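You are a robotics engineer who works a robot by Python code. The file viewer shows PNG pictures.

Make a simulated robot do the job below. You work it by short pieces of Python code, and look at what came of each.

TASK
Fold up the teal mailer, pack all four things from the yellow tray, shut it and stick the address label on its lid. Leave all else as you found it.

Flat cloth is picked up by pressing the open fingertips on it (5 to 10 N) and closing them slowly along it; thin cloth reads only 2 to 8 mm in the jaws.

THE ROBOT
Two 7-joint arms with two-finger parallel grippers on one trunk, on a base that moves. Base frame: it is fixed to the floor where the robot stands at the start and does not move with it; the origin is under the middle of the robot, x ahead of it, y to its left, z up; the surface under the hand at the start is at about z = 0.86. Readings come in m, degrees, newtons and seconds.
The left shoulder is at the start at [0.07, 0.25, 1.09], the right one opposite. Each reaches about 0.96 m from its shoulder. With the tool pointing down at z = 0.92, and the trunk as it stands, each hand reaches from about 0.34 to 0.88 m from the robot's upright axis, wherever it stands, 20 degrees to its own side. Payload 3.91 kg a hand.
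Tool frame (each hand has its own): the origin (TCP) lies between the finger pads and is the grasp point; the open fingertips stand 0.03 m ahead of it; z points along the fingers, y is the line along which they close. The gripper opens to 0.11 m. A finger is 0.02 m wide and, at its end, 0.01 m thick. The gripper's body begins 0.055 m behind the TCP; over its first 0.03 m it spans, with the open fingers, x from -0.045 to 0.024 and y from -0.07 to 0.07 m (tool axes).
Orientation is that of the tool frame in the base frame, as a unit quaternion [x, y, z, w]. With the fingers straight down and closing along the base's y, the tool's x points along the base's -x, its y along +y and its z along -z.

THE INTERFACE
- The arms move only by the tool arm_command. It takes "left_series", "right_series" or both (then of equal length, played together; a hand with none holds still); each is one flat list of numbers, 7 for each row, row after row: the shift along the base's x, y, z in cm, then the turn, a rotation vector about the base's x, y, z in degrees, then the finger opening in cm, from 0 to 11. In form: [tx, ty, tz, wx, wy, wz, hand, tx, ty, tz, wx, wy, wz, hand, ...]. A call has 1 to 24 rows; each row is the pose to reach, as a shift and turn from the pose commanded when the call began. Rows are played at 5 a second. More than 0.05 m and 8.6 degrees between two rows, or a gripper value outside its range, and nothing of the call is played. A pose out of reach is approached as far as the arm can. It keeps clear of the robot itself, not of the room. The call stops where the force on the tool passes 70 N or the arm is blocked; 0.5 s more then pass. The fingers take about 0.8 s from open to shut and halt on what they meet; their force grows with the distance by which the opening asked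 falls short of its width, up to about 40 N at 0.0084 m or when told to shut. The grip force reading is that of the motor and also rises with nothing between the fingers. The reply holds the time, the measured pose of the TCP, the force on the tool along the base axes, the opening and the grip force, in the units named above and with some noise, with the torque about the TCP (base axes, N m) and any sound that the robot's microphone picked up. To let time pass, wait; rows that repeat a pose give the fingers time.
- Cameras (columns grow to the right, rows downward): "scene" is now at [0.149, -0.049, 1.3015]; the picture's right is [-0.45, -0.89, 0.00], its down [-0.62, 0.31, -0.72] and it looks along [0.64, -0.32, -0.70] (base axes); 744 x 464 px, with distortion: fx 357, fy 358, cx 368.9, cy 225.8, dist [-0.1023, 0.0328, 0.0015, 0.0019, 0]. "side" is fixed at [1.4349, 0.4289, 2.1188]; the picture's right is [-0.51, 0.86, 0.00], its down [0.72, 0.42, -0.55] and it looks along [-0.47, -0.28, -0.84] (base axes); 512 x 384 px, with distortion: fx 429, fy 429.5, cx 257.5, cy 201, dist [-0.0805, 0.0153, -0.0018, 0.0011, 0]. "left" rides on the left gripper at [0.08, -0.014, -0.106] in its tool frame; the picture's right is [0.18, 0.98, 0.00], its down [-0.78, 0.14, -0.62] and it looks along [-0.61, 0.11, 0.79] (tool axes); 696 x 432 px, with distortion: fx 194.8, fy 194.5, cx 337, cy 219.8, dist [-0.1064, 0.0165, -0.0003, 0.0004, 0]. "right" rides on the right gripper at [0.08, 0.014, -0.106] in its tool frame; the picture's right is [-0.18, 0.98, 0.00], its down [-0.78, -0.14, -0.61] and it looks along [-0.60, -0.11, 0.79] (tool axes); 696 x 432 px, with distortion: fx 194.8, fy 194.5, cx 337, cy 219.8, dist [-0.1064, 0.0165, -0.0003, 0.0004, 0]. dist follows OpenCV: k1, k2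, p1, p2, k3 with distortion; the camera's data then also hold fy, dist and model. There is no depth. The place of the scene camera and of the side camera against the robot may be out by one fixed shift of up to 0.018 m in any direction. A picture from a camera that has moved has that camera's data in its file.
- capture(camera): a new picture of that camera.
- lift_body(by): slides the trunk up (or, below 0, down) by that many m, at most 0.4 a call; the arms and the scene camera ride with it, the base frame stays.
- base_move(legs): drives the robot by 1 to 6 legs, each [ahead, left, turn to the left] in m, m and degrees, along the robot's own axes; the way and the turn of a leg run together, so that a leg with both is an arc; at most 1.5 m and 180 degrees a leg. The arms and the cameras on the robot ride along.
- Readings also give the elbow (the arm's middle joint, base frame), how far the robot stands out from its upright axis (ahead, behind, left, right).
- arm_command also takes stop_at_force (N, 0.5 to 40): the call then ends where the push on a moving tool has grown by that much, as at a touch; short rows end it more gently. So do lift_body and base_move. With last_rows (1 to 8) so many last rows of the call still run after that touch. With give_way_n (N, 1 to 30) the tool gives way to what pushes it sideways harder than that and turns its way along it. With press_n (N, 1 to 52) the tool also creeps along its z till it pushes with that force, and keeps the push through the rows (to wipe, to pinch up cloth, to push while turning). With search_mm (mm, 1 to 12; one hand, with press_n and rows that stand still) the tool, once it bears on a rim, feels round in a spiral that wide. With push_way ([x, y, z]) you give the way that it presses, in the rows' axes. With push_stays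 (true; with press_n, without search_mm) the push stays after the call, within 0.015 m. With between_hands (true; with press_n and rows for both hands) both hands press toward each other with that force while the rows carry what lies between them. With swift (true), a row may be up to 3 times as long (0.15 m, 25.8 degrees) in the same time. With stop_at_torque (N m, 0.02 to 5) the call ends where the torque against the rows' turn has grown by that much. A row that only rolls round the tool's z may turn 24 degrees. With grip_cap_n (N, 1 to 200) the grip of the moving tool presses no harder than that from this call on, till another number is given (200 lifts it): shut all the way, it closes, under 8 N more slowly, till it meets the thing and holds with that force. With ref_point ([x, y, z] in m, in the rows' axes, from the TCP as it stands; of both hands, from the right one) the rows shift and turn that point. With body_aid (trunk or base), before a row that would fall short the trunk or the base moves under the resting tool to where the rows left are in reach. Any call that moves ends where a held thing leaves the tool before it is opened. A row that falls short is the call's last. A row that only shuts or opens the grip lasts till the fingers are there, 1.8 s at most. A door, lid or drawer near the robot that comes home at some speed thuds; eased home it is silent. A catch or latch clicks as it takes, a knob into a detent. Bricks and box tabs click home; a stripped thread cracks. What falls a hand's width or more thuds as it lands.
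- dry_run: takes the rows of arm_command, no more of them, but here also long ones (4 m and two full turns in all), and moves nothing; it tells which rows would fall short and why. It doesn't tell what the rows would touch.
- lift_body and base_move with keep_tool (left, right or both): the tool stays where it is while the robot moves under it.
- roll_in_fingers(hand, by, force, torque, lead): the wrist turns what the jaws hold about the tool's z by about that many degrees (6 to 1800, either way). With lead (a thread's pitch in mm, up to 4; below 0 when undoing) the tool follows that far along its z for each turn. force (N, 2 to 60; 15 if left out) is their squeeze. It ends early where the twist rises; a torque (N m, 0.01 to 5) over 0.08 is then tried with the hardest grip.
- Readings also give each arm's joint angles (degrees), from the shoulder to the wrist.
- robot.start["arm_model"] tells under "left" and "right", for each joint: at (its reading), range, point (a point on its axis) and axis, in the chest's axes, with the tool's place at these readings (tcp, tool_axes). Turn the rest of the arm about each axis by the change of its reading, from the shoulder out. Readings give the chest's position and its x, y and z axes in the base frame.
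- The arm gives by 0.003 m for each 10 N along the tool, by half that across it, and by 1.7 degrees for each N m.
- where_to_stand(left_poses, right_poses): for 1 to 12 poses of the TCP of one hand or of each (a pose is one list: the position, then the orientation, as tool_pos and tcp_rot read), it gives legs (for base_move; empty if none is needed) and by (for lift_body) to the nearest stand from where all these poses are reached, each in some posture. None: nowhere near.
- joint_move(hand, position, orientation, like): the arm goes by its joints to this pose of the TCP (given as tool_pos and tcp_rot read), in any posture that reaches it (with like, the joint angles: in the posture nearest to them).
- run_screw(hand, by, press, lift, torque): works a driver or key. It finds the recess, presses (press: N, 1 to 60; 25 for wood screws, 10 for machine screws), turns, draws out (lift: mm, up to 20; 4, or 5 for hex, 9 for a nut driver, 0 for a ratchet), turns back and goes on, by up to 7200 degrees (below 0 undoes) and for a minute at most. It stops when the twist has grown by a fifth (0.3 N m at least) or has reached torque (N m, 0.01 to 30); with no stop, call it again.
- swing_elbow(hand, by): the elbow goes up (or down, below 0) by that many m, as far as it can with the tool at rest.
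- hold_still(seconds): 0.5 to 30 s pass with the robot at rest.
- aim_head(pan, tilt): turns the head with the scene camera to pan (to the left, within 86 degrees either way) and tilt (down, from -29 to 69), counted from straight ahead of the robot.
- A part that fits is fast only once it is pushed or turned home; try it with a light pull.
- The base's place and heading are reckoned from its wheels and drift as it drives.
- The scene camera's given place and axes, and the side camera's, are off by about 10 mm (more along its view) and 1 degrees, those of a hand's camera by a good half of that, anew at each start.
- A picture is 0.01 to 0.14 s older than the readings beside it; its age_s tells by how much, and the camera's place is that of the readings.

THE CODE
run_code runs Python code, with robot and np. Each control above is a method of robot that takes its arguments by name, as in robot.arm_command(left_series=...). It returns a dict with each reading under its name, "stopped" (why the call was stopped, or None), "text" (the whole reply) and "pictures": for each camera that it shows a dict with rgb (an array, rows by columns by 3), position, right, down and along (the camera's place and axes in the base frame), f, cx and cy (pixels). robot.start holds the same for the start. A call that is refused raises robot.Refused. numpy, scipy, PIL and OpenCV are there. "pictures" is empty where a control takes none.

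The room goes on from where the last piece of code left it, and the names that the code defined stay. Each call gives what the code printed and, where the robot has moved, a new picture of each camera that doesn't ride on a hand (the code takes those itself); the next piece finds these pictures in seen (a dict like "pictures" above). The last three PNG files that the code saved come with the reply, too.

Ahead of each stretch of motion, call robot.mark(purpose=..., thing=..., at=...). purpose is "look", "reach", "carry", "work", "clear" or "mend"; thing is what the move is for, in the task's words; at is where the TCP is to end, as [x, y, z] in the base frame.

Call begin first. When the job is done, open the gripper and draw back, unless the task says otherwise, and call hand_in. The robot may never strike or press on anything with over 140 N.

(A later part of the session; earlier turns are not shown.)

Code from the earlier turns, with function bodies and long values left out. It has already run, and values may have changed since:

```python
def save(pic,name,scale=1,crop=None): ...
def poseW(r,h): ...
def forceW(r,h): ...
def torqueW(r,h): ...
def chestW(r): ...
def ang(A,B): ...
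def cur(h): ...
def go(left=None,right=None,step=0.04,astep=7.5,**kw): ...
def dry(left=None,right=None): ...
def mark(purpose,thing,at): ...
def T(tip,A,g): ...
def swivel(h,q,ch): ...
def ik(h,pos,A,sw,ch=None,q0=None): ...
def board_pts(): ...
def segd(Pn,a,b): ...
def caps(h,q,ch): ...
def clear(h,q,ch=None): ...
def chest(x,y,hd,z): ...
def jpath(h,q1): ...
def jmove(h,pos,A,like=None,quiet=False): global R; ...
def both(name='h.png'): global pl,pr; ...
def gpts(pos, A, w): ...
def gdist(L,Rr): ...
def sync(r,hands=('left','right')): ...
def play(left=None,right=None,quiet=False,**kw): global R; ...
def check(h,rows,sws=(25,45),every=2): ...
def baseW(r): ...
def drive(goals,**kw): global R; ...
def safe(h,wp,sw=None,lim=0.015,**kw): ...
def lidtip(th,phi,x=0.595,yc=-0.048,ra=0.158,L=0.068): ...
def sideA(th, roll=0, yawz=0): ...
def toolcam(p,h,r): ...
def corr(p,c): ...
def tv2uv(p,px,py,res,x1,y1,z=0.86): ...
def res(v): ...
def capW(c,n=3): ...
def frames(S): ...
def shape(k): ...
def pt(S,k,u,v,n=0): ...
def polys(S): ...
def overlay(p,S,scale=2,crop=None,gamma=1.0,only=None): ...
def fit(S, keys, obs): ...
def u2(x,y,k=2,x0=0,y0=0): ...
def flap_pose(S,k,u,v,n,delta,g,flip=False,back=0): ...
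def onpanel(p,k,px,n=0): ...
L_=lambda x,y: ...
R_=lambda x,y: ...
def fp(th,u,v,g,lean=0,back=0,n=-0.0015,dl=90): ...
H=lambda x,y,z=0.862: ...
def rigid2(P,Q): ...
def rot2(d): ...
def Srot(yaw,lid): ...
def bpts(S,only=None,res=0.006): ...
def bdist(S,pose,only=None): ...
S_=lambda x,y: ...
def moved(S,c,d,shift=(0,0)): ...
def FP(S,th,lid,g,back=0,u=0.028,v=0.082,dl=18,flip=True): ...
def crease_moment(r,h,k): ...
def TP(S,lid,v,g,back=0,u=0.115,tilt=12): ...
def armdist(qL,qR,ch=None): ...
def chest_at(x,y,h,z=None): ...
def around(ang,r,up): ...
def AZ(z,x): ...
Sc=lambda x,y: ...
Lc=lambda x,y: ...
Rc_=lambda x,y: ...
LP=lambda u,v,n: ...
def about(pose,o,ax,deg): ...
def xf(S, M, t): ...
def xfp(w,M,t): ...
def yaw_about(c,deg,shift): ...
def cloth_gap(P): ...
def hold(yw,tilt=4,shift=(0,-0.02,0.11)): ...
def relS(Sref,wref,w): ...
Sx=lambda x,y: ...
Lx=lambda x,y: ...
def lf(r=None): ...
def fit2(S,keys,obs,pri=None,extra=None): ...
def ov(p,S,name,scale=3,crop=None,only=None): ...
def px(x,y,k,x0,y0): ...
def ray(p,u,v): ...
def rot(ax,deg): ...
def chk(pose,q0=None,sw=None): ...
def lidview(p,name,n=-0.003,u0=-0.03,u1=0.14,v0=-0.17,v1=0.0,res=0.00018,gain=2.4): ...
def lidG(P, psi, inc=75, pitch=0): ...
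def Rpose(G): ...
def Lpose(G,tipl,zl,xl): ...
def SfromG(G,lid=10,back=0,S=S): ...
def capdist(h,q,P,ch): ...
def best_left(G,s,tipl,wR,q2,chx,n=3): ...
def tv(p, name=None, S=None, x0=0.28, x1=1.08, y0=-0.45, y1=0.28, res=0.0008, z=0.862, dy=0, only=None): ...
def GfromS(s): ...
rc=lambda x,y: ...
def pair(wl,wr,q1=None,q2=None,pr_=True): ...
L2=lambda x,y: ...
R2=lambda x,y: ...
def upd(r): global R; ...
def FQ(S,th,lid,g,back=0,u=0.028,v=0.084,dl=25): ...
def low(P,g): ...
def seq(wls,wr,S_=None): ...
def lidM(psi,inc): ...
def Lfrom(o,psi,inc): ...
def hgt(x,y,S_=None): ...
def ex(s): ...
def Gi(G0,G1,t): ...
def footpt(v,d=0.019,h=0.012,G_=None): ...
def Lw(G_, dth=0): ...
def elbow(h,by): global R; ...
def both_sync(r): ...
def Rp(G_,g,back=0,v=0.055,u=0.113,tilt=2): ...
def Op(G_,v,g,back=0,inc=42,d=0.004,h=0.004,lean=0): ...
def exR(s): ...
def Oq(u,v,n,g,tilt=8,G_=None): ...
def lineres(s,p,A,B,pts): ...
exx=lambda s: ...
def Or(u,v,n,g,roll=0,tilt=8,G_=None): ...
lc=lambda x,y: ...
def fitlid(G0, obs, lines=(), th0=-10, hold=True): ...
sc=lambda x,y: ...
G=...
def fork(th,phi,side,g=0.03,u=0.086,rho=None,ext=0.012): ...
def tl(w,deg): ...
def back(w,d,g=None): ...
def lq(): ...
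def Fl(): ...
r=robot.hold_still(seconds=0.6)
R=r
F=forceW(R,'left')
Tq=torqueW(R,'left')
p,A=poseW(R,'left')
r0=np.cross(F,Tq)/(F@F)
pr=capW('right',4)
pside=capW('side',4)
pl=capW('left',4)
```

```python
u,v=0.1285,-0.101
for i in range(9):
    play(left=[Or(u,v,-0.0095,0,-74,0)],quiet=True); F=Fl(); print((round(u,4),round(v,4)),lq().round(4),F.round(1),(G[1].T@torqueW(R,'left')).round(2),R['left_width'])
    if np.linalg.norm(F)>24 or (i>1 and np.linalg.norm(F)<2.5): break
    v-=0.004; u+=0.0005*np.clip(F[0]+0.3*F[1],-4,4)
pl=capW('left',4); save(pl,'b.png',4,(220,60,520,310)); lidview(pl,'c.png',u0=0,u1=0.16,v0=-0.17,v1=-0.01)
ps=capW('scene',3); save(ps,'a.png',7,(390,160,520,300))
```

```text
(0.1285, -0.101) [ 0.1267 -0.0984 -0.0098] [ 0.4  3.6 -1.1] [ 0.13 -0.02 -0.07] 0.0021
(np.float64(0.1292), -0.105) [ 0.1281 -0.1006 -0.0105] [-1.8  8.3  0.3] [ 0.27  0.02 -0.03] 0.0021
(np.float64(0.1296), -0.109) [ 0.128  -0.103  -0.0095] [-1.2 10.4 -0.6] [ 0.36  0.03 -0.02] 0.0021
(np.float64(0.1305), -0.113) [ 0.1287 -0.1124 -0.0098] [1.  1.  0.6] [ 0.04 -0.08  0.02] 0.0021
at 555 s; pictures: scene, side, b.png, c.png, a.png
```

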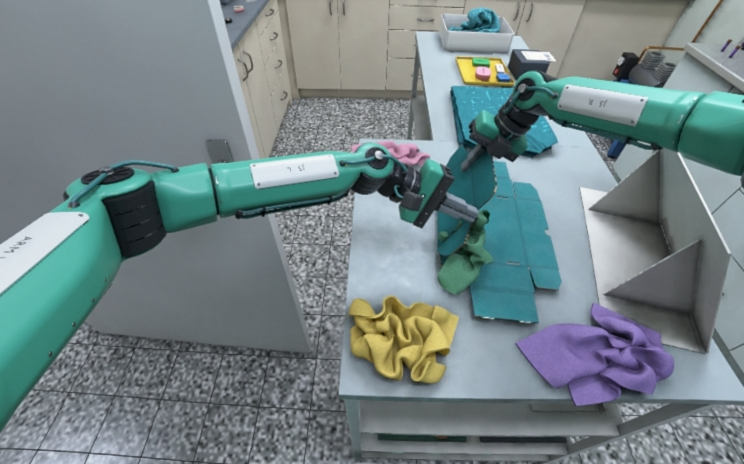

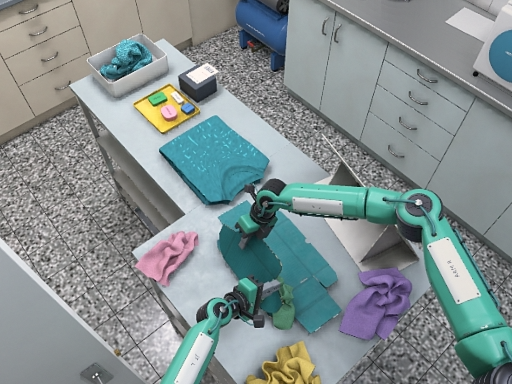

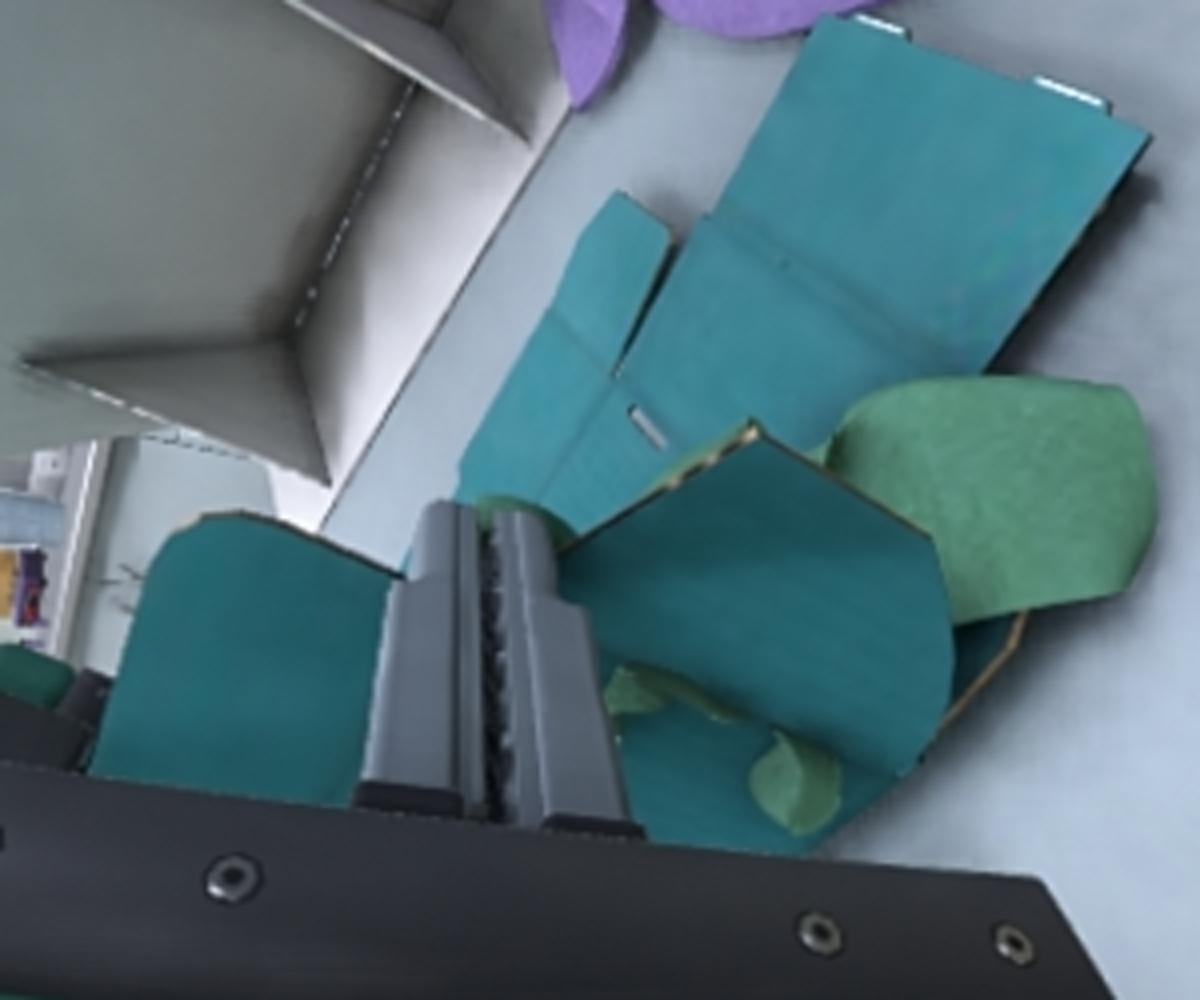

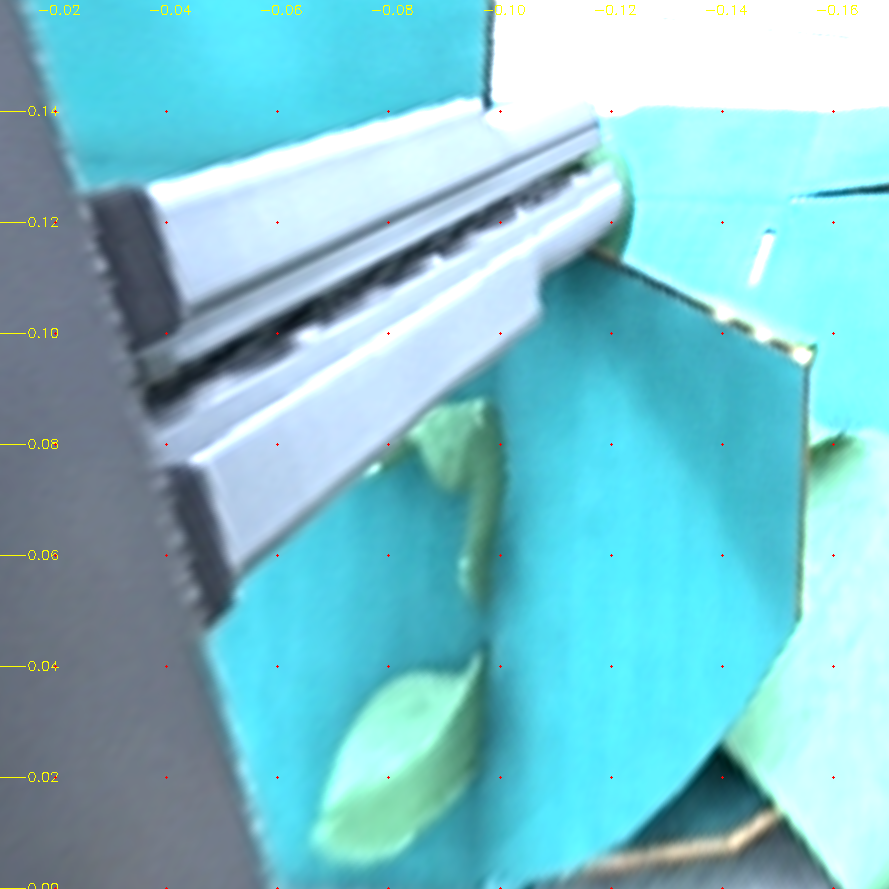

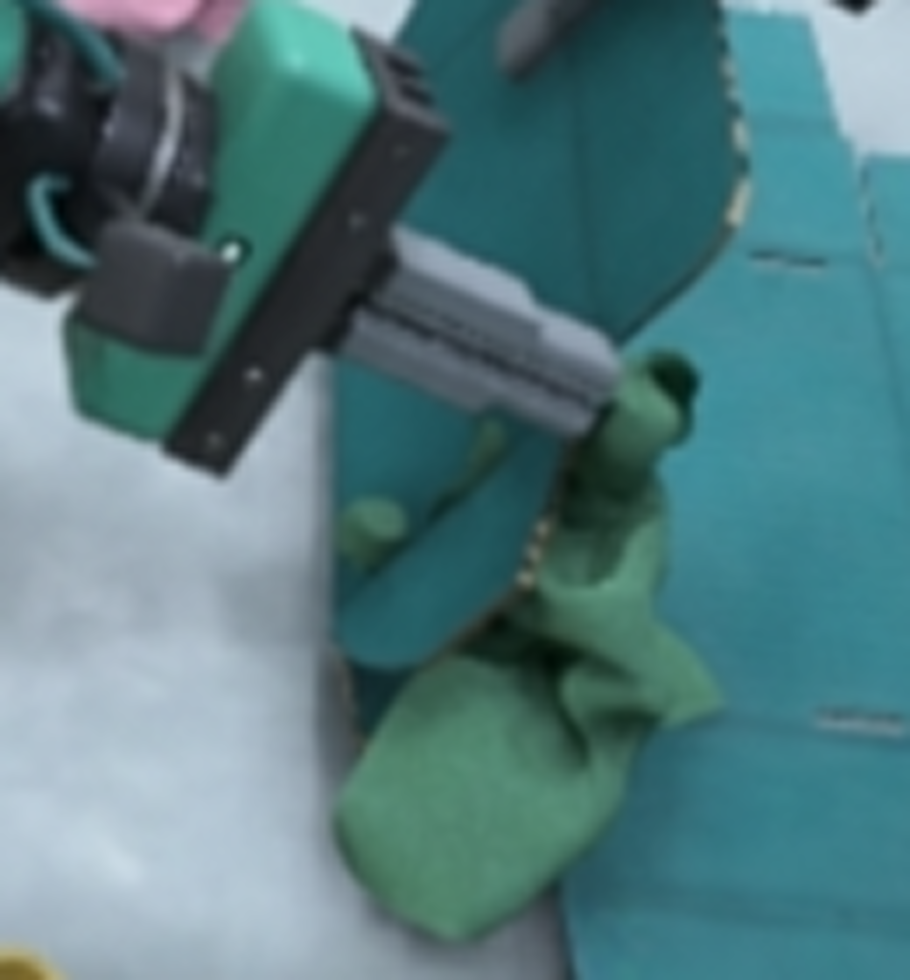

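```python
for i in range(5):
    v-=0.005; u+=0.0008
    play(left=[Or(u,v,-0.0085+0.001*i,0,-74,0)],quiet=True); F=Fl(); print((round(u,4),round(v,4)),lq().round(4),F.round(1),(G[1].T@torqueW(R,'left')).round(2),R['left_width'])
    if np.linalg.norm(F)>14: break
pl=capW('left',4); save(pl,'b.png',4,(220,60,520,310))
ps=capW('scene',3); save(ps,'a.png',7,(390,160,520,300))
pside=capW('side',4); save(pside,'c.png',10,(225,245,315,330))
```

```text
(np.float64(0.1313), -0.118) [ 0.13   -0.1173 -0.008 ] [ 1.5  1.6 -0.4] [ 0.1  -0.07  0.05] 0.0021
(np.float64(0.1321), -0.123) [ 0.131  -0.1238 -0.0068] [0.7 0.  0.6] [-0.01  0.01 -0.01] 0.0021
(np.float64(0.1329), -0.128) [ 0.1313 -0.1278 -0.0057] [-0.1  0.2  0.5] [0.01 0.02 0.02] 0.0021
(np.float64(0.1337), -0.133) [ 0.1336 -0.1317 -0.0063] [-0.2 -0.  -0.2] [-0.02 -0.03 -0.02] 0.0021
(np.float64(0.1345), -0.138) [ 0.1355 -0.1371 -0.0046] [-0.6  0.9 -0.9] [-0.02 -0.01  0.03] 0.0021
at 558 s; pictures: scene, side, b.png, a.png, c.png
```

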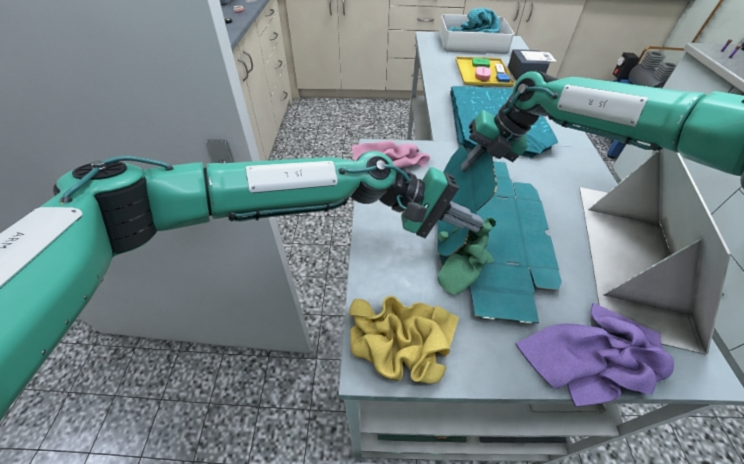

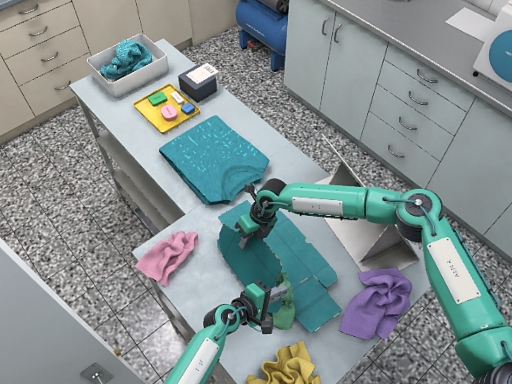

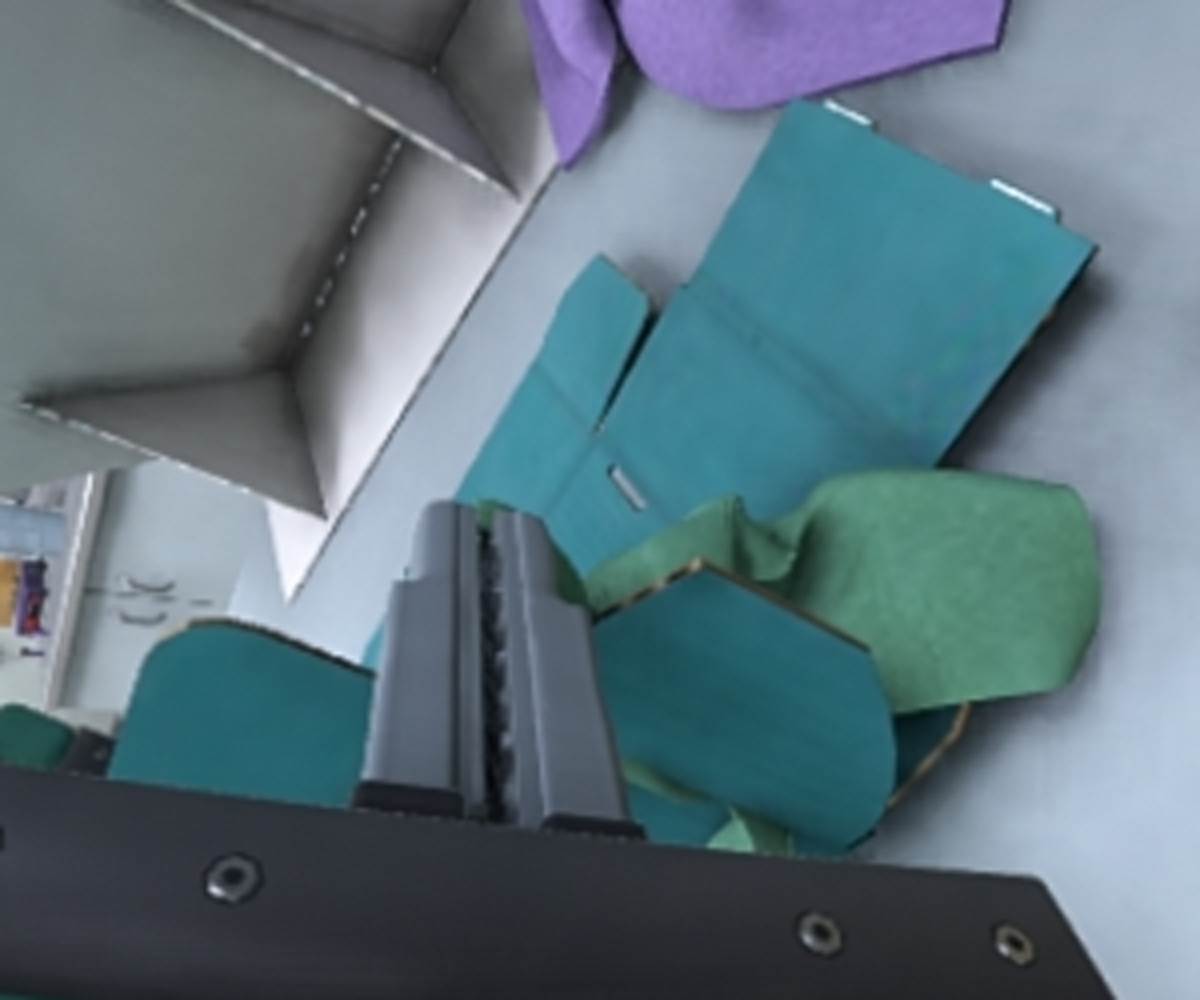

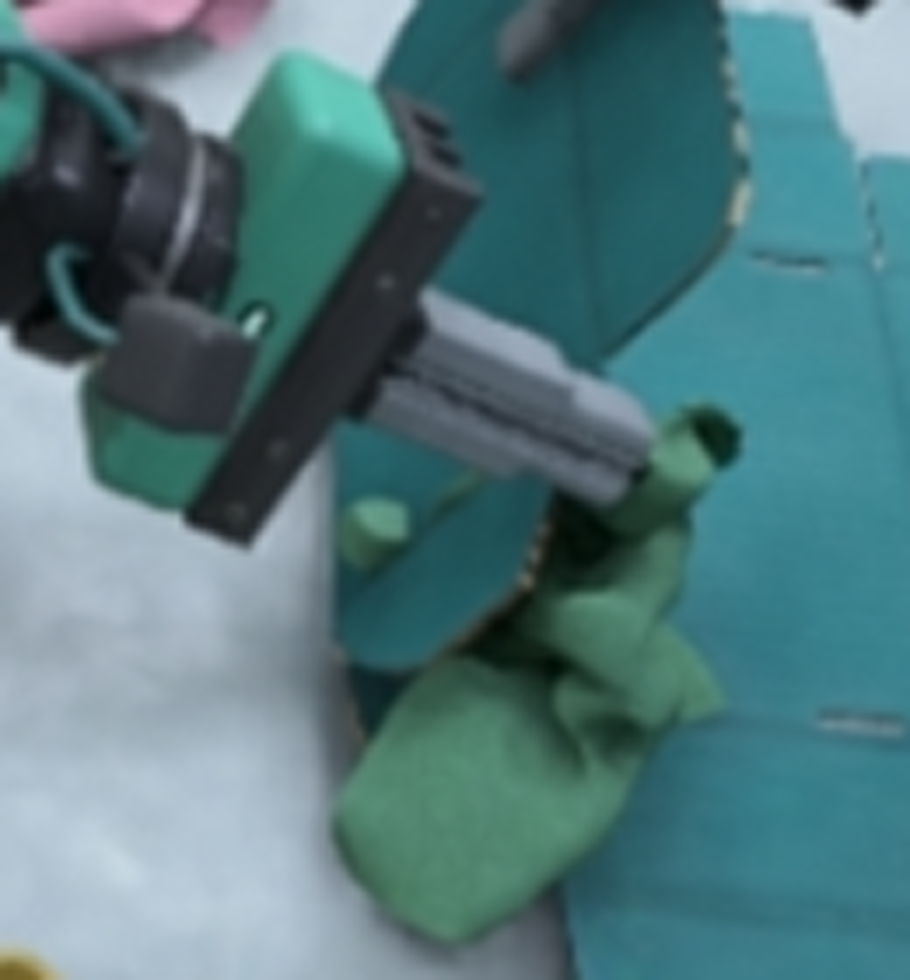

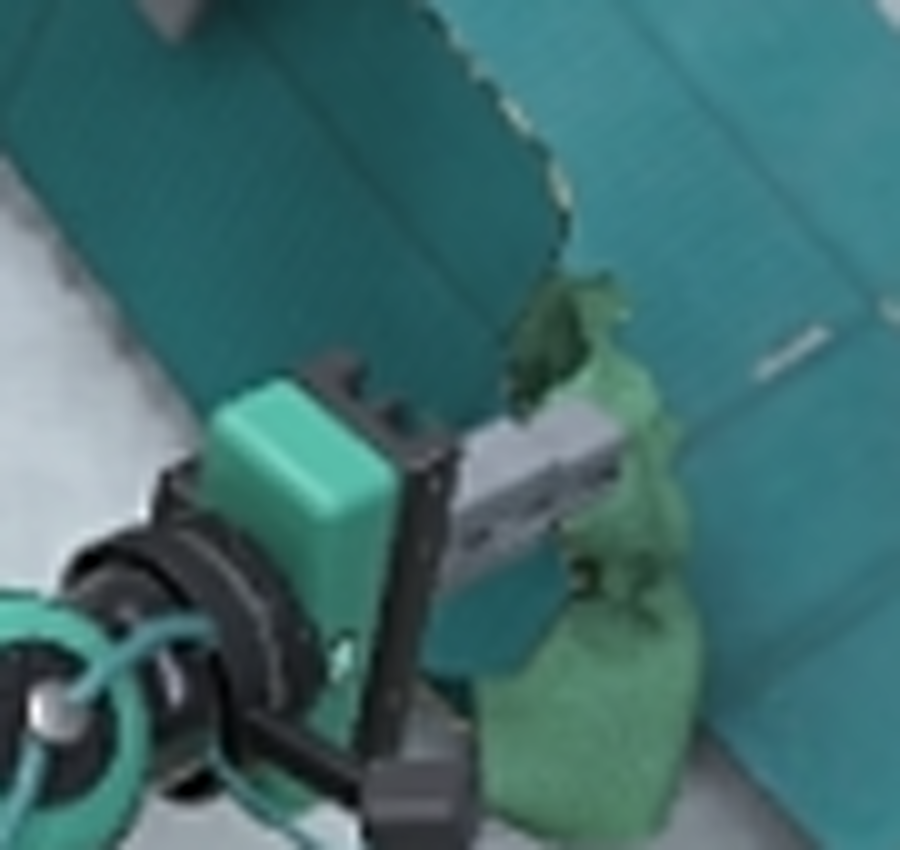

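```python
qL=np.array(R['left_joint angles']);ch=chestW(R);swL=swivel('left',qL,ch)
go(left=[Or(0.135,-0.136,0.024,0,-74,0)],step=0.008,quiet=True,stop_at_force=4); lf()
wp=[Or(0.137,-0.136,0.024,0.014,-74,0),Or(0.139,-0.136,0.018,0.016,-74,0),Or(0.139,-0.134,-0.02,0.016,-74,0),Or(0.11,-0.105,-0.042,0.03,-74,0),Or(0.077,-0.085,-0.034,0.04,-74,0)]
for w in wp: pair(w,cur('right'))
go(left=wp,step=0.012,quiet=True); lf()
pl=capW('left',4); save(pl,'b.png',4,(220,60,520,310)); lidview(pl,'c.png',u0=-0.01,u1=0.15,v0=-0.17,v1=-0.01)
ps=capW('scene',3); save(ps,'a.png',7,(390,160,520,300))
```

```text
tip lid [ 0.135 -0.136  0.024] F lid [-0.4 -0.1 -0.3] Fr lid [ 2.3  1.2 -0.1] w 0.0021 40.0 None
[  71.    9.  -96.   75.  -42.   29. -146.] 0.0 [  88.   34. -109.   62.  -59.   57.   25.] 0.0 arm 0.075 g 0.075 door 0.193 board 0.091
[  71.    9.  -96.   76.  -43.   29. -145.] 0.0 [  88.   34. -109.   62.  -59.   57.   25.] 0.0 arm 0.076 g 0.074 door 0.19 board 0.091
[  72.   14.  -94.   79.  -44.   31. -144.] 0.0 [  88.   34. -109.   62.  -59.   57.   25.] 0.0 arm 0.091 g 0.081 door 0.175 board 0.091
[  71.   15.  -93.   73.  -39.   36. -152.] 0.0 [  88.   34. -109.   62.  -59.   57.   25.] 0.0 arm 0.094 g 0.077 door 0.15 board 0.091
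[  68.   12.  -94.   65.  -35.   39. -159.] 0.0 [  88.   34. -109.   62.  -59.   57.   25.] 0.0 arm 0.094 g 0.081 door 0.141 board 0.091
tip lid [ 0.077 -0.085 -0.034] F lid [-0.  -0.2 -0.7] Fr lid [ 1.8 -0.4 -0.3] w 0.0396 0.1 None
at 563 s; pictures: scene, side, b.png, c.png, a.png
```

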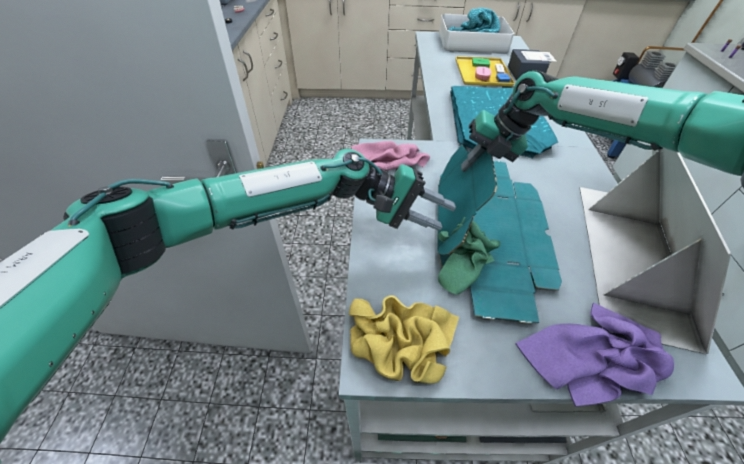

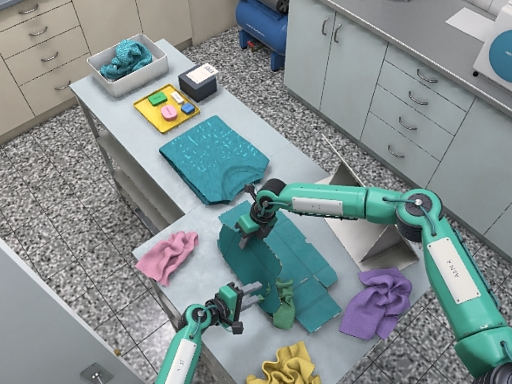

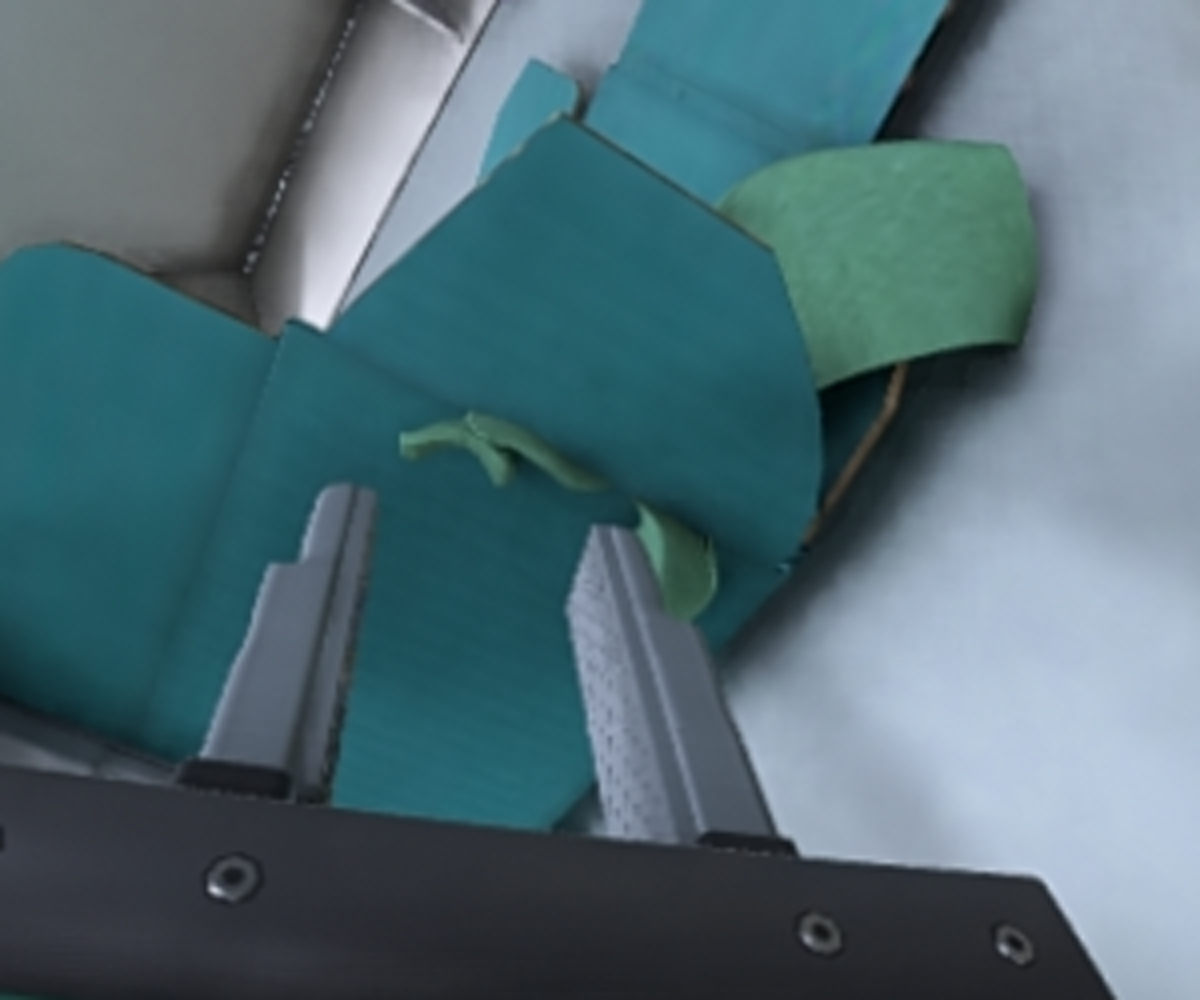

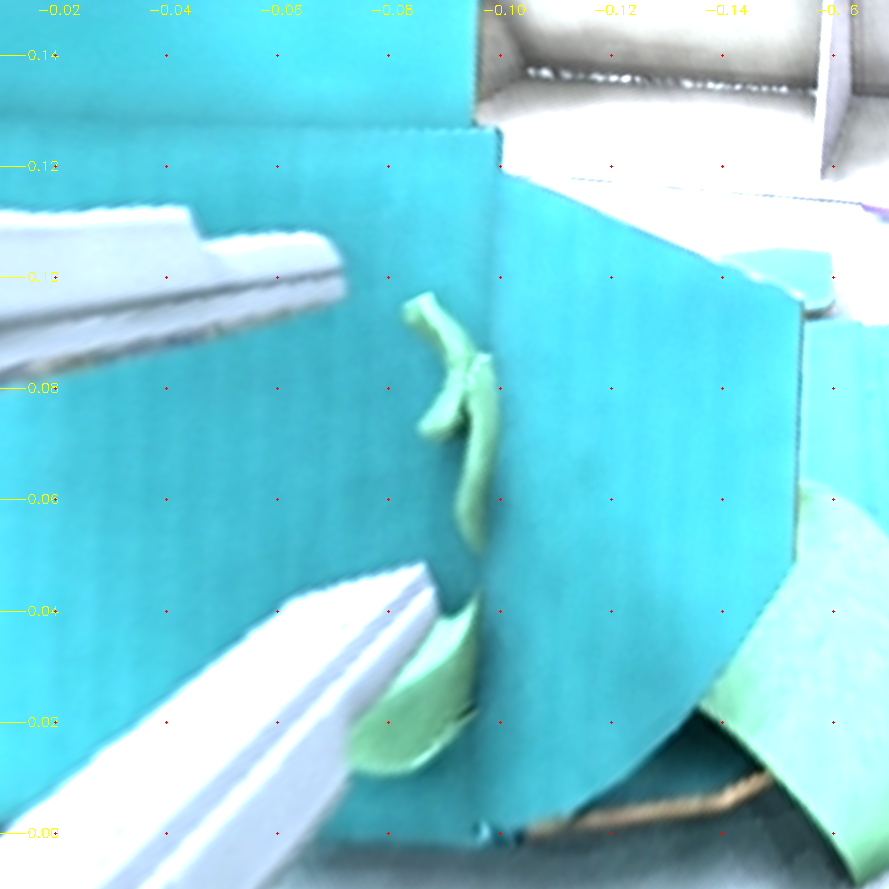

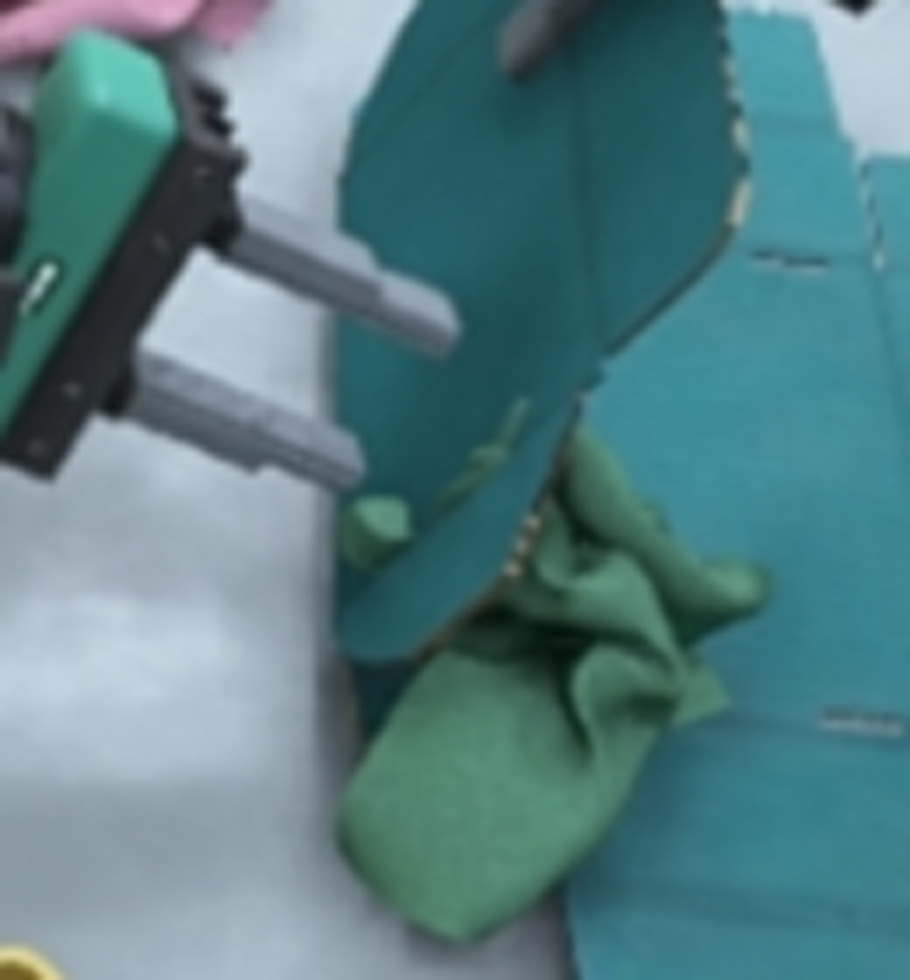

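```python
def fpts(g=0.002):
    P_=[]
    for b,hw in [(0,0.008),(0.004,0.010),(0.02,0.011),(0.021,0.016),(0.05,0.018),(0.08,0.02)]:
        for x in (-0.01,0.01):
            for s in (-1,1): P_.append((x,s*(hw+g/2),-b))
    return np.array(P_)   # tool axes, from the fingertip
def pushflap(th,zl,u=0.078,rho=0.044,gap=0.0,g=0.002,xl=(1,0,0)):
    t=np.radians(th); H=np.array([u,-0.1,-0.0015]); d=np.array([0,-np.cos(t),-np.sin(t)]); m=np.array([0,-np.sin(t),np.cos(t)])
    A=AZ(G[1]@np.array(zl,float),G[1]@np.array(xl,float)); Pl=(G[1].T@A@fpts(g).T).T
    k=np.argmax(Pl@m); near=Pl[(Pl@m)>(Pl@m).max()-0.002].mean(0)
    c=H+rho*d-(0.0015+gap)*m-near; c[0]=u
    return T(G[0]+G[1]@c,A,g)
seq=[(22,(-0.15,0.15,1),0.012),(10,(-0.25,0.25,0.9),0),(-15,(-0.4,0.4,0.8),0),(-40,(-0.5,0.55,0.65),0),(-65,(-0.58,0.65,0.5),0),(-90,(-0.62,0.7,0.35),0),(-112,(-0.62,0.73,0.27),0),(-132,(-0.62,0.75,0.22),0)]
wpF=[pushflap(th,z,gap=gp) for th,z,gp in seq]
qL=np.array(R['left_joint angles']);ch=chestW(R);swL=swivel('left',qL,ch);print(swL)
for w in wpF:
    print((G[1].T@(w[0]+0.03*w[1][:,2]-G[0])).round(3),w[1][:,2].round(2),end=' ');pair(w,cur('right'))
dry(left=[Or(0.08,-0.11,-0.045,0.02,-30,0)]+wpF)
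```

```text
-8.83707272950967
[ 0.078 -0.127 -0.033] [ 0.07 -0.84 -0.53] [ 67.  18. -91.  84. -76.  28. -45.] 0.0 [  88.   34. -109.   62.  -59.   57.   25.] 0.0 arm 0.137 g 0.118 door 0.184 board 0.091
[ 0.078 -0.135 -0.016] [ 0.19 -0.76 -0.62] [  86.   11. -117.   90.   72.  -10. -172.] 0.177 [  88.   34. -109.   62.  -59.   57.   25.] 0.0 arm 0.137 g 0.119 door 0.197 board 0.091
[ 0.078 -0.137  0.001] [ 0.35 -0.61 -0.71] [  69.   11.  -94.   92.   47.  -42. -161.] 0.0 [  88.   34. -109.   62.  -59.   57.   25.] 0.0 arm 0.136 g 0.122 door 0.229 board 0.091
[ 0.078 -0.138  0.022] [ 0.51 -0.44 -0.74] [  69.    4.  -97.   91.   32.  -57. -140.] 0.0 [  88.   34. -109.   62.  -59.   57.   25.] 0.0 arm 0.133 g 0.131 door 0.229 board 0.091
[ 0.078 -0.13   0.041] [ 0.61 -0.27 -0.74] [  69.   -4.  -99.   85.   28.  -68. -129.] 0.0 [  88.   34. -109.   62.  -59.   57.   25.] 0.0 arm 0.113 g 0.124 door 0.236 board 0.091
[ 0.078 -0.11   0.049] [ 0.68 -0.12 -0.72] [  68.  -11. -100.   77.   26.  -75. -122.] 0.0 [  88.   34. -109.   62.  -59.   57.   25.] 0.0 arm 0.096 g 0.105 door 0.254 board 0.091
[ 0.078 -0.093  0.048] [ 0.72 -0.05 -0.69] [  68.  -13. -100.   72.   24.  -77. -119.] 0.0 [  88.   34. -109.   62.  -59.   57.   25.] 0.0 arm 0.087 g 0.093 door 0.264 board 0.091
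[ 0.078 -0.075  0.044] [ 0.74 -0.01 -0.67] [  68.  -15. -100.   68.   22.  -78. -117.] 0.0 [  88.   34. -109.   62.  -59.   57.   25.] 0.0 arm 0.079 g 0.079 door 0.271 board 0.091
every row is in reach
at 563 s; pictures: scene, side
```

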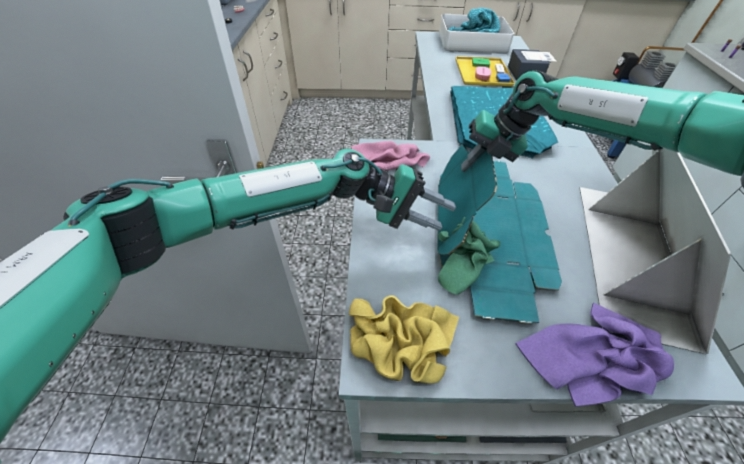

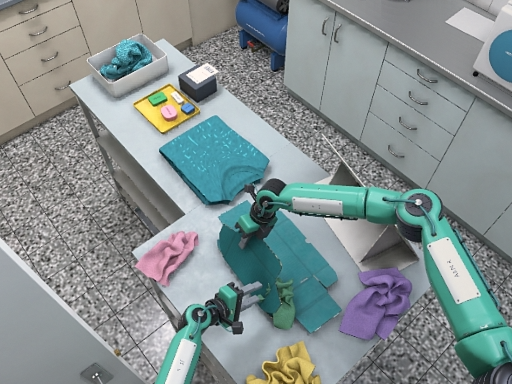

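```python
w0=Or(0.08,-0.108,-0.042,0.015,-35,0)
mark('mend','green cloth caught in the lid',wpF[-1][0])
go(left=[w0]+wpF[:5],step=0.012,astep=7,quiet=True); lf(); print(R['left_joint angles'],lq())
pl=capW('left',3); save(pl,'a.png',4,(200,60,500,300))
go(left=wpF[5:],step=0.008,astep=6,quiet=True); lf(); print(R['left_joint angles'],lq())
pl=capW('left',3); save(pl,'b.png',4,(200,60,500,300))
ps=capW('scene',3); save(ps,'c.png',7,(390,160,520,300))
```

```text
tip lid [ 0.078  -0.13    0.0414] F lid [ 1.  -1.1 -0.8] Fr lid [1.8 1.1 0.4] w 0.0 31.1 None
[83.9, -8.6, -115.3, 86.1, 37.5, -59.5, -113.0] [ 0.0786 -0.1296  0.0415]
tip lid [ 0.078  -0.0748  0.0441] F lid [ 0.2 -2.5  0.8] Fr lid [ 1.9  2.5 -0.6] w 0.0 31.1 None
[77.8, -17.3, -112.2, 68.6, 34.9, -73.3, -107.4] [ 0.0786 -0.074   0.0451]
at 572 s; pictures: scene, side, a.png, b.png, c.png
```

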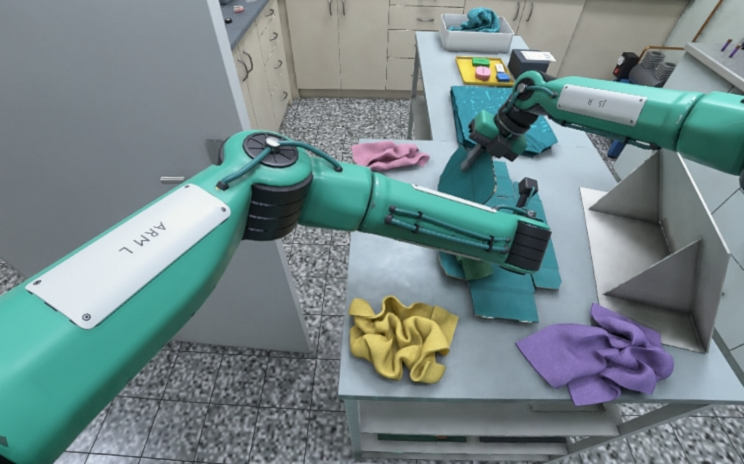

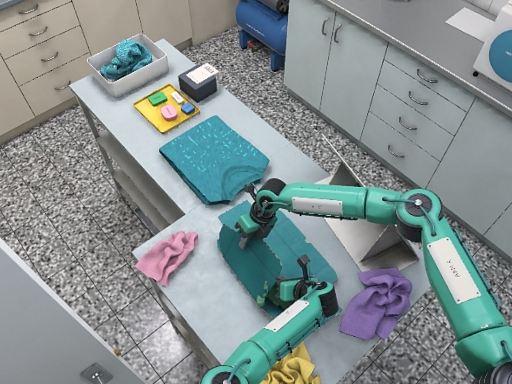

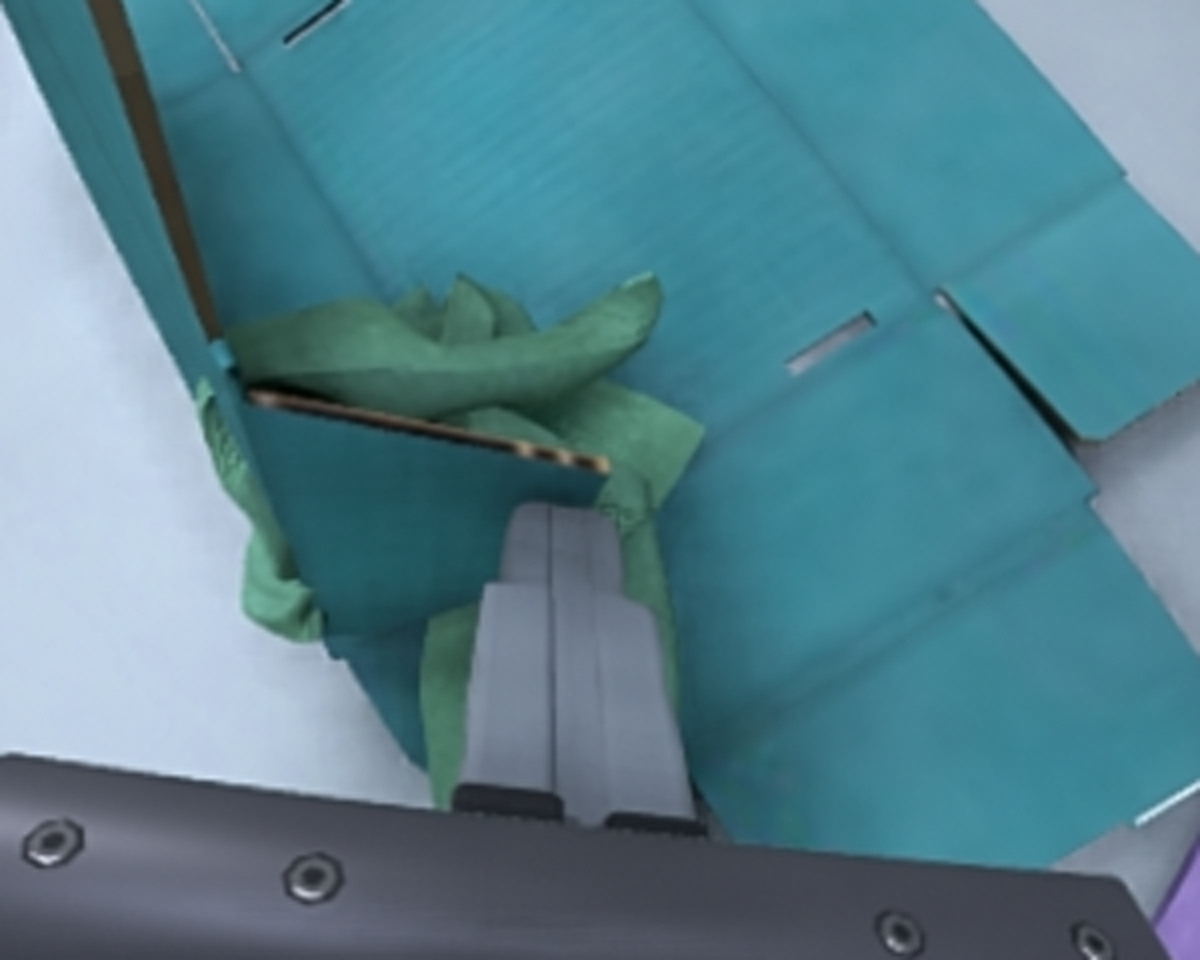

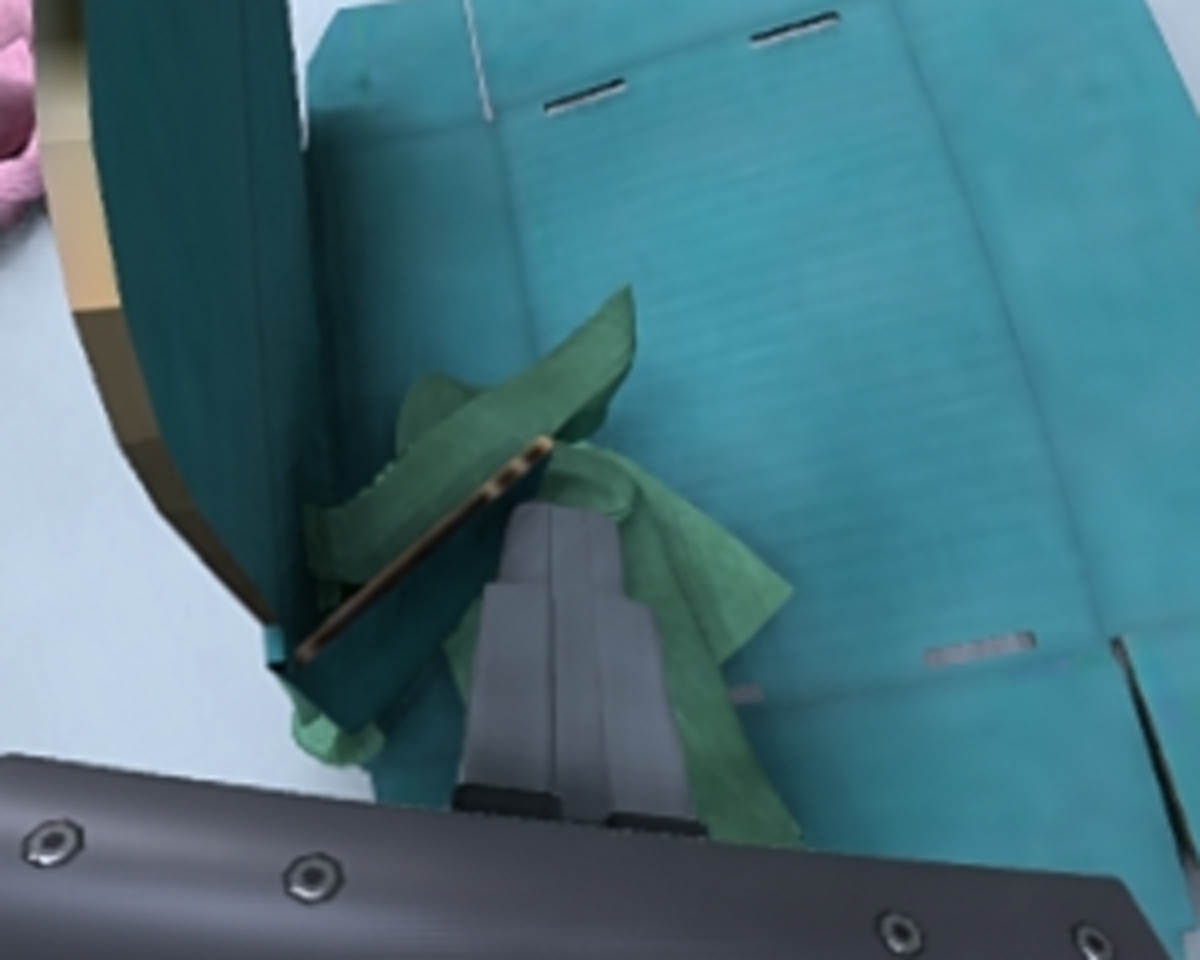

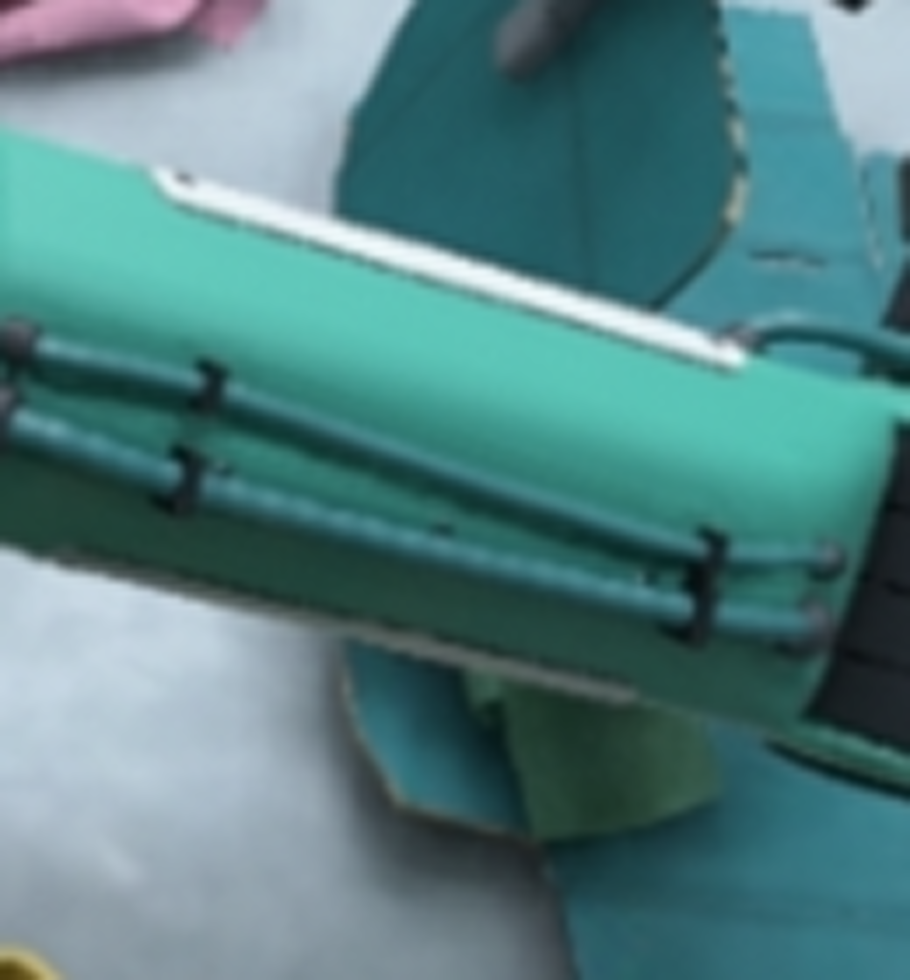

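```python
def Lz(u,v,n,z,g,xl=(1,0,0)): return T(G[0]+G[1]@np.array([u,v,n]),AZ(G[1]@np.array(z,float),G[1]@np.array(xl,float)),g)
wp=[Lz(0.08,-0.11,0.05,(-0.62,0.7,0.35),0.002),Lz(0.078,-0.145,0.03,(-0.5,0.6,0.6),0.01),Lz(0.06,-0.14,-0.015,(-0.3,0.42,0.85),0.025)]
go(left=wp,step=0.014,astep=7,quiet=True); lf(); print(R['left_joint angles'],lq())
pl=capW('left',4); save(pl,'a.png',5,(230,60,470,260))
ps=capW('scene',3); save(ps,'c.png',7,(390,160,520,300))
```

```text
tip lid [ 0.0609 -0.1384 -0.0139] F lid [ 0.5 -0.6 -0.2] Fr lid [ 1.7 -0.4 -0.7] w 0.0252 0.0 None
[83.0, 11.9, -116.0, 95.5, 27.9, -23.0, -127.9] [ 0.0609 -0.1384 -0.0139]
at 575 s; pictures: scene, side, a.png, c.png
```

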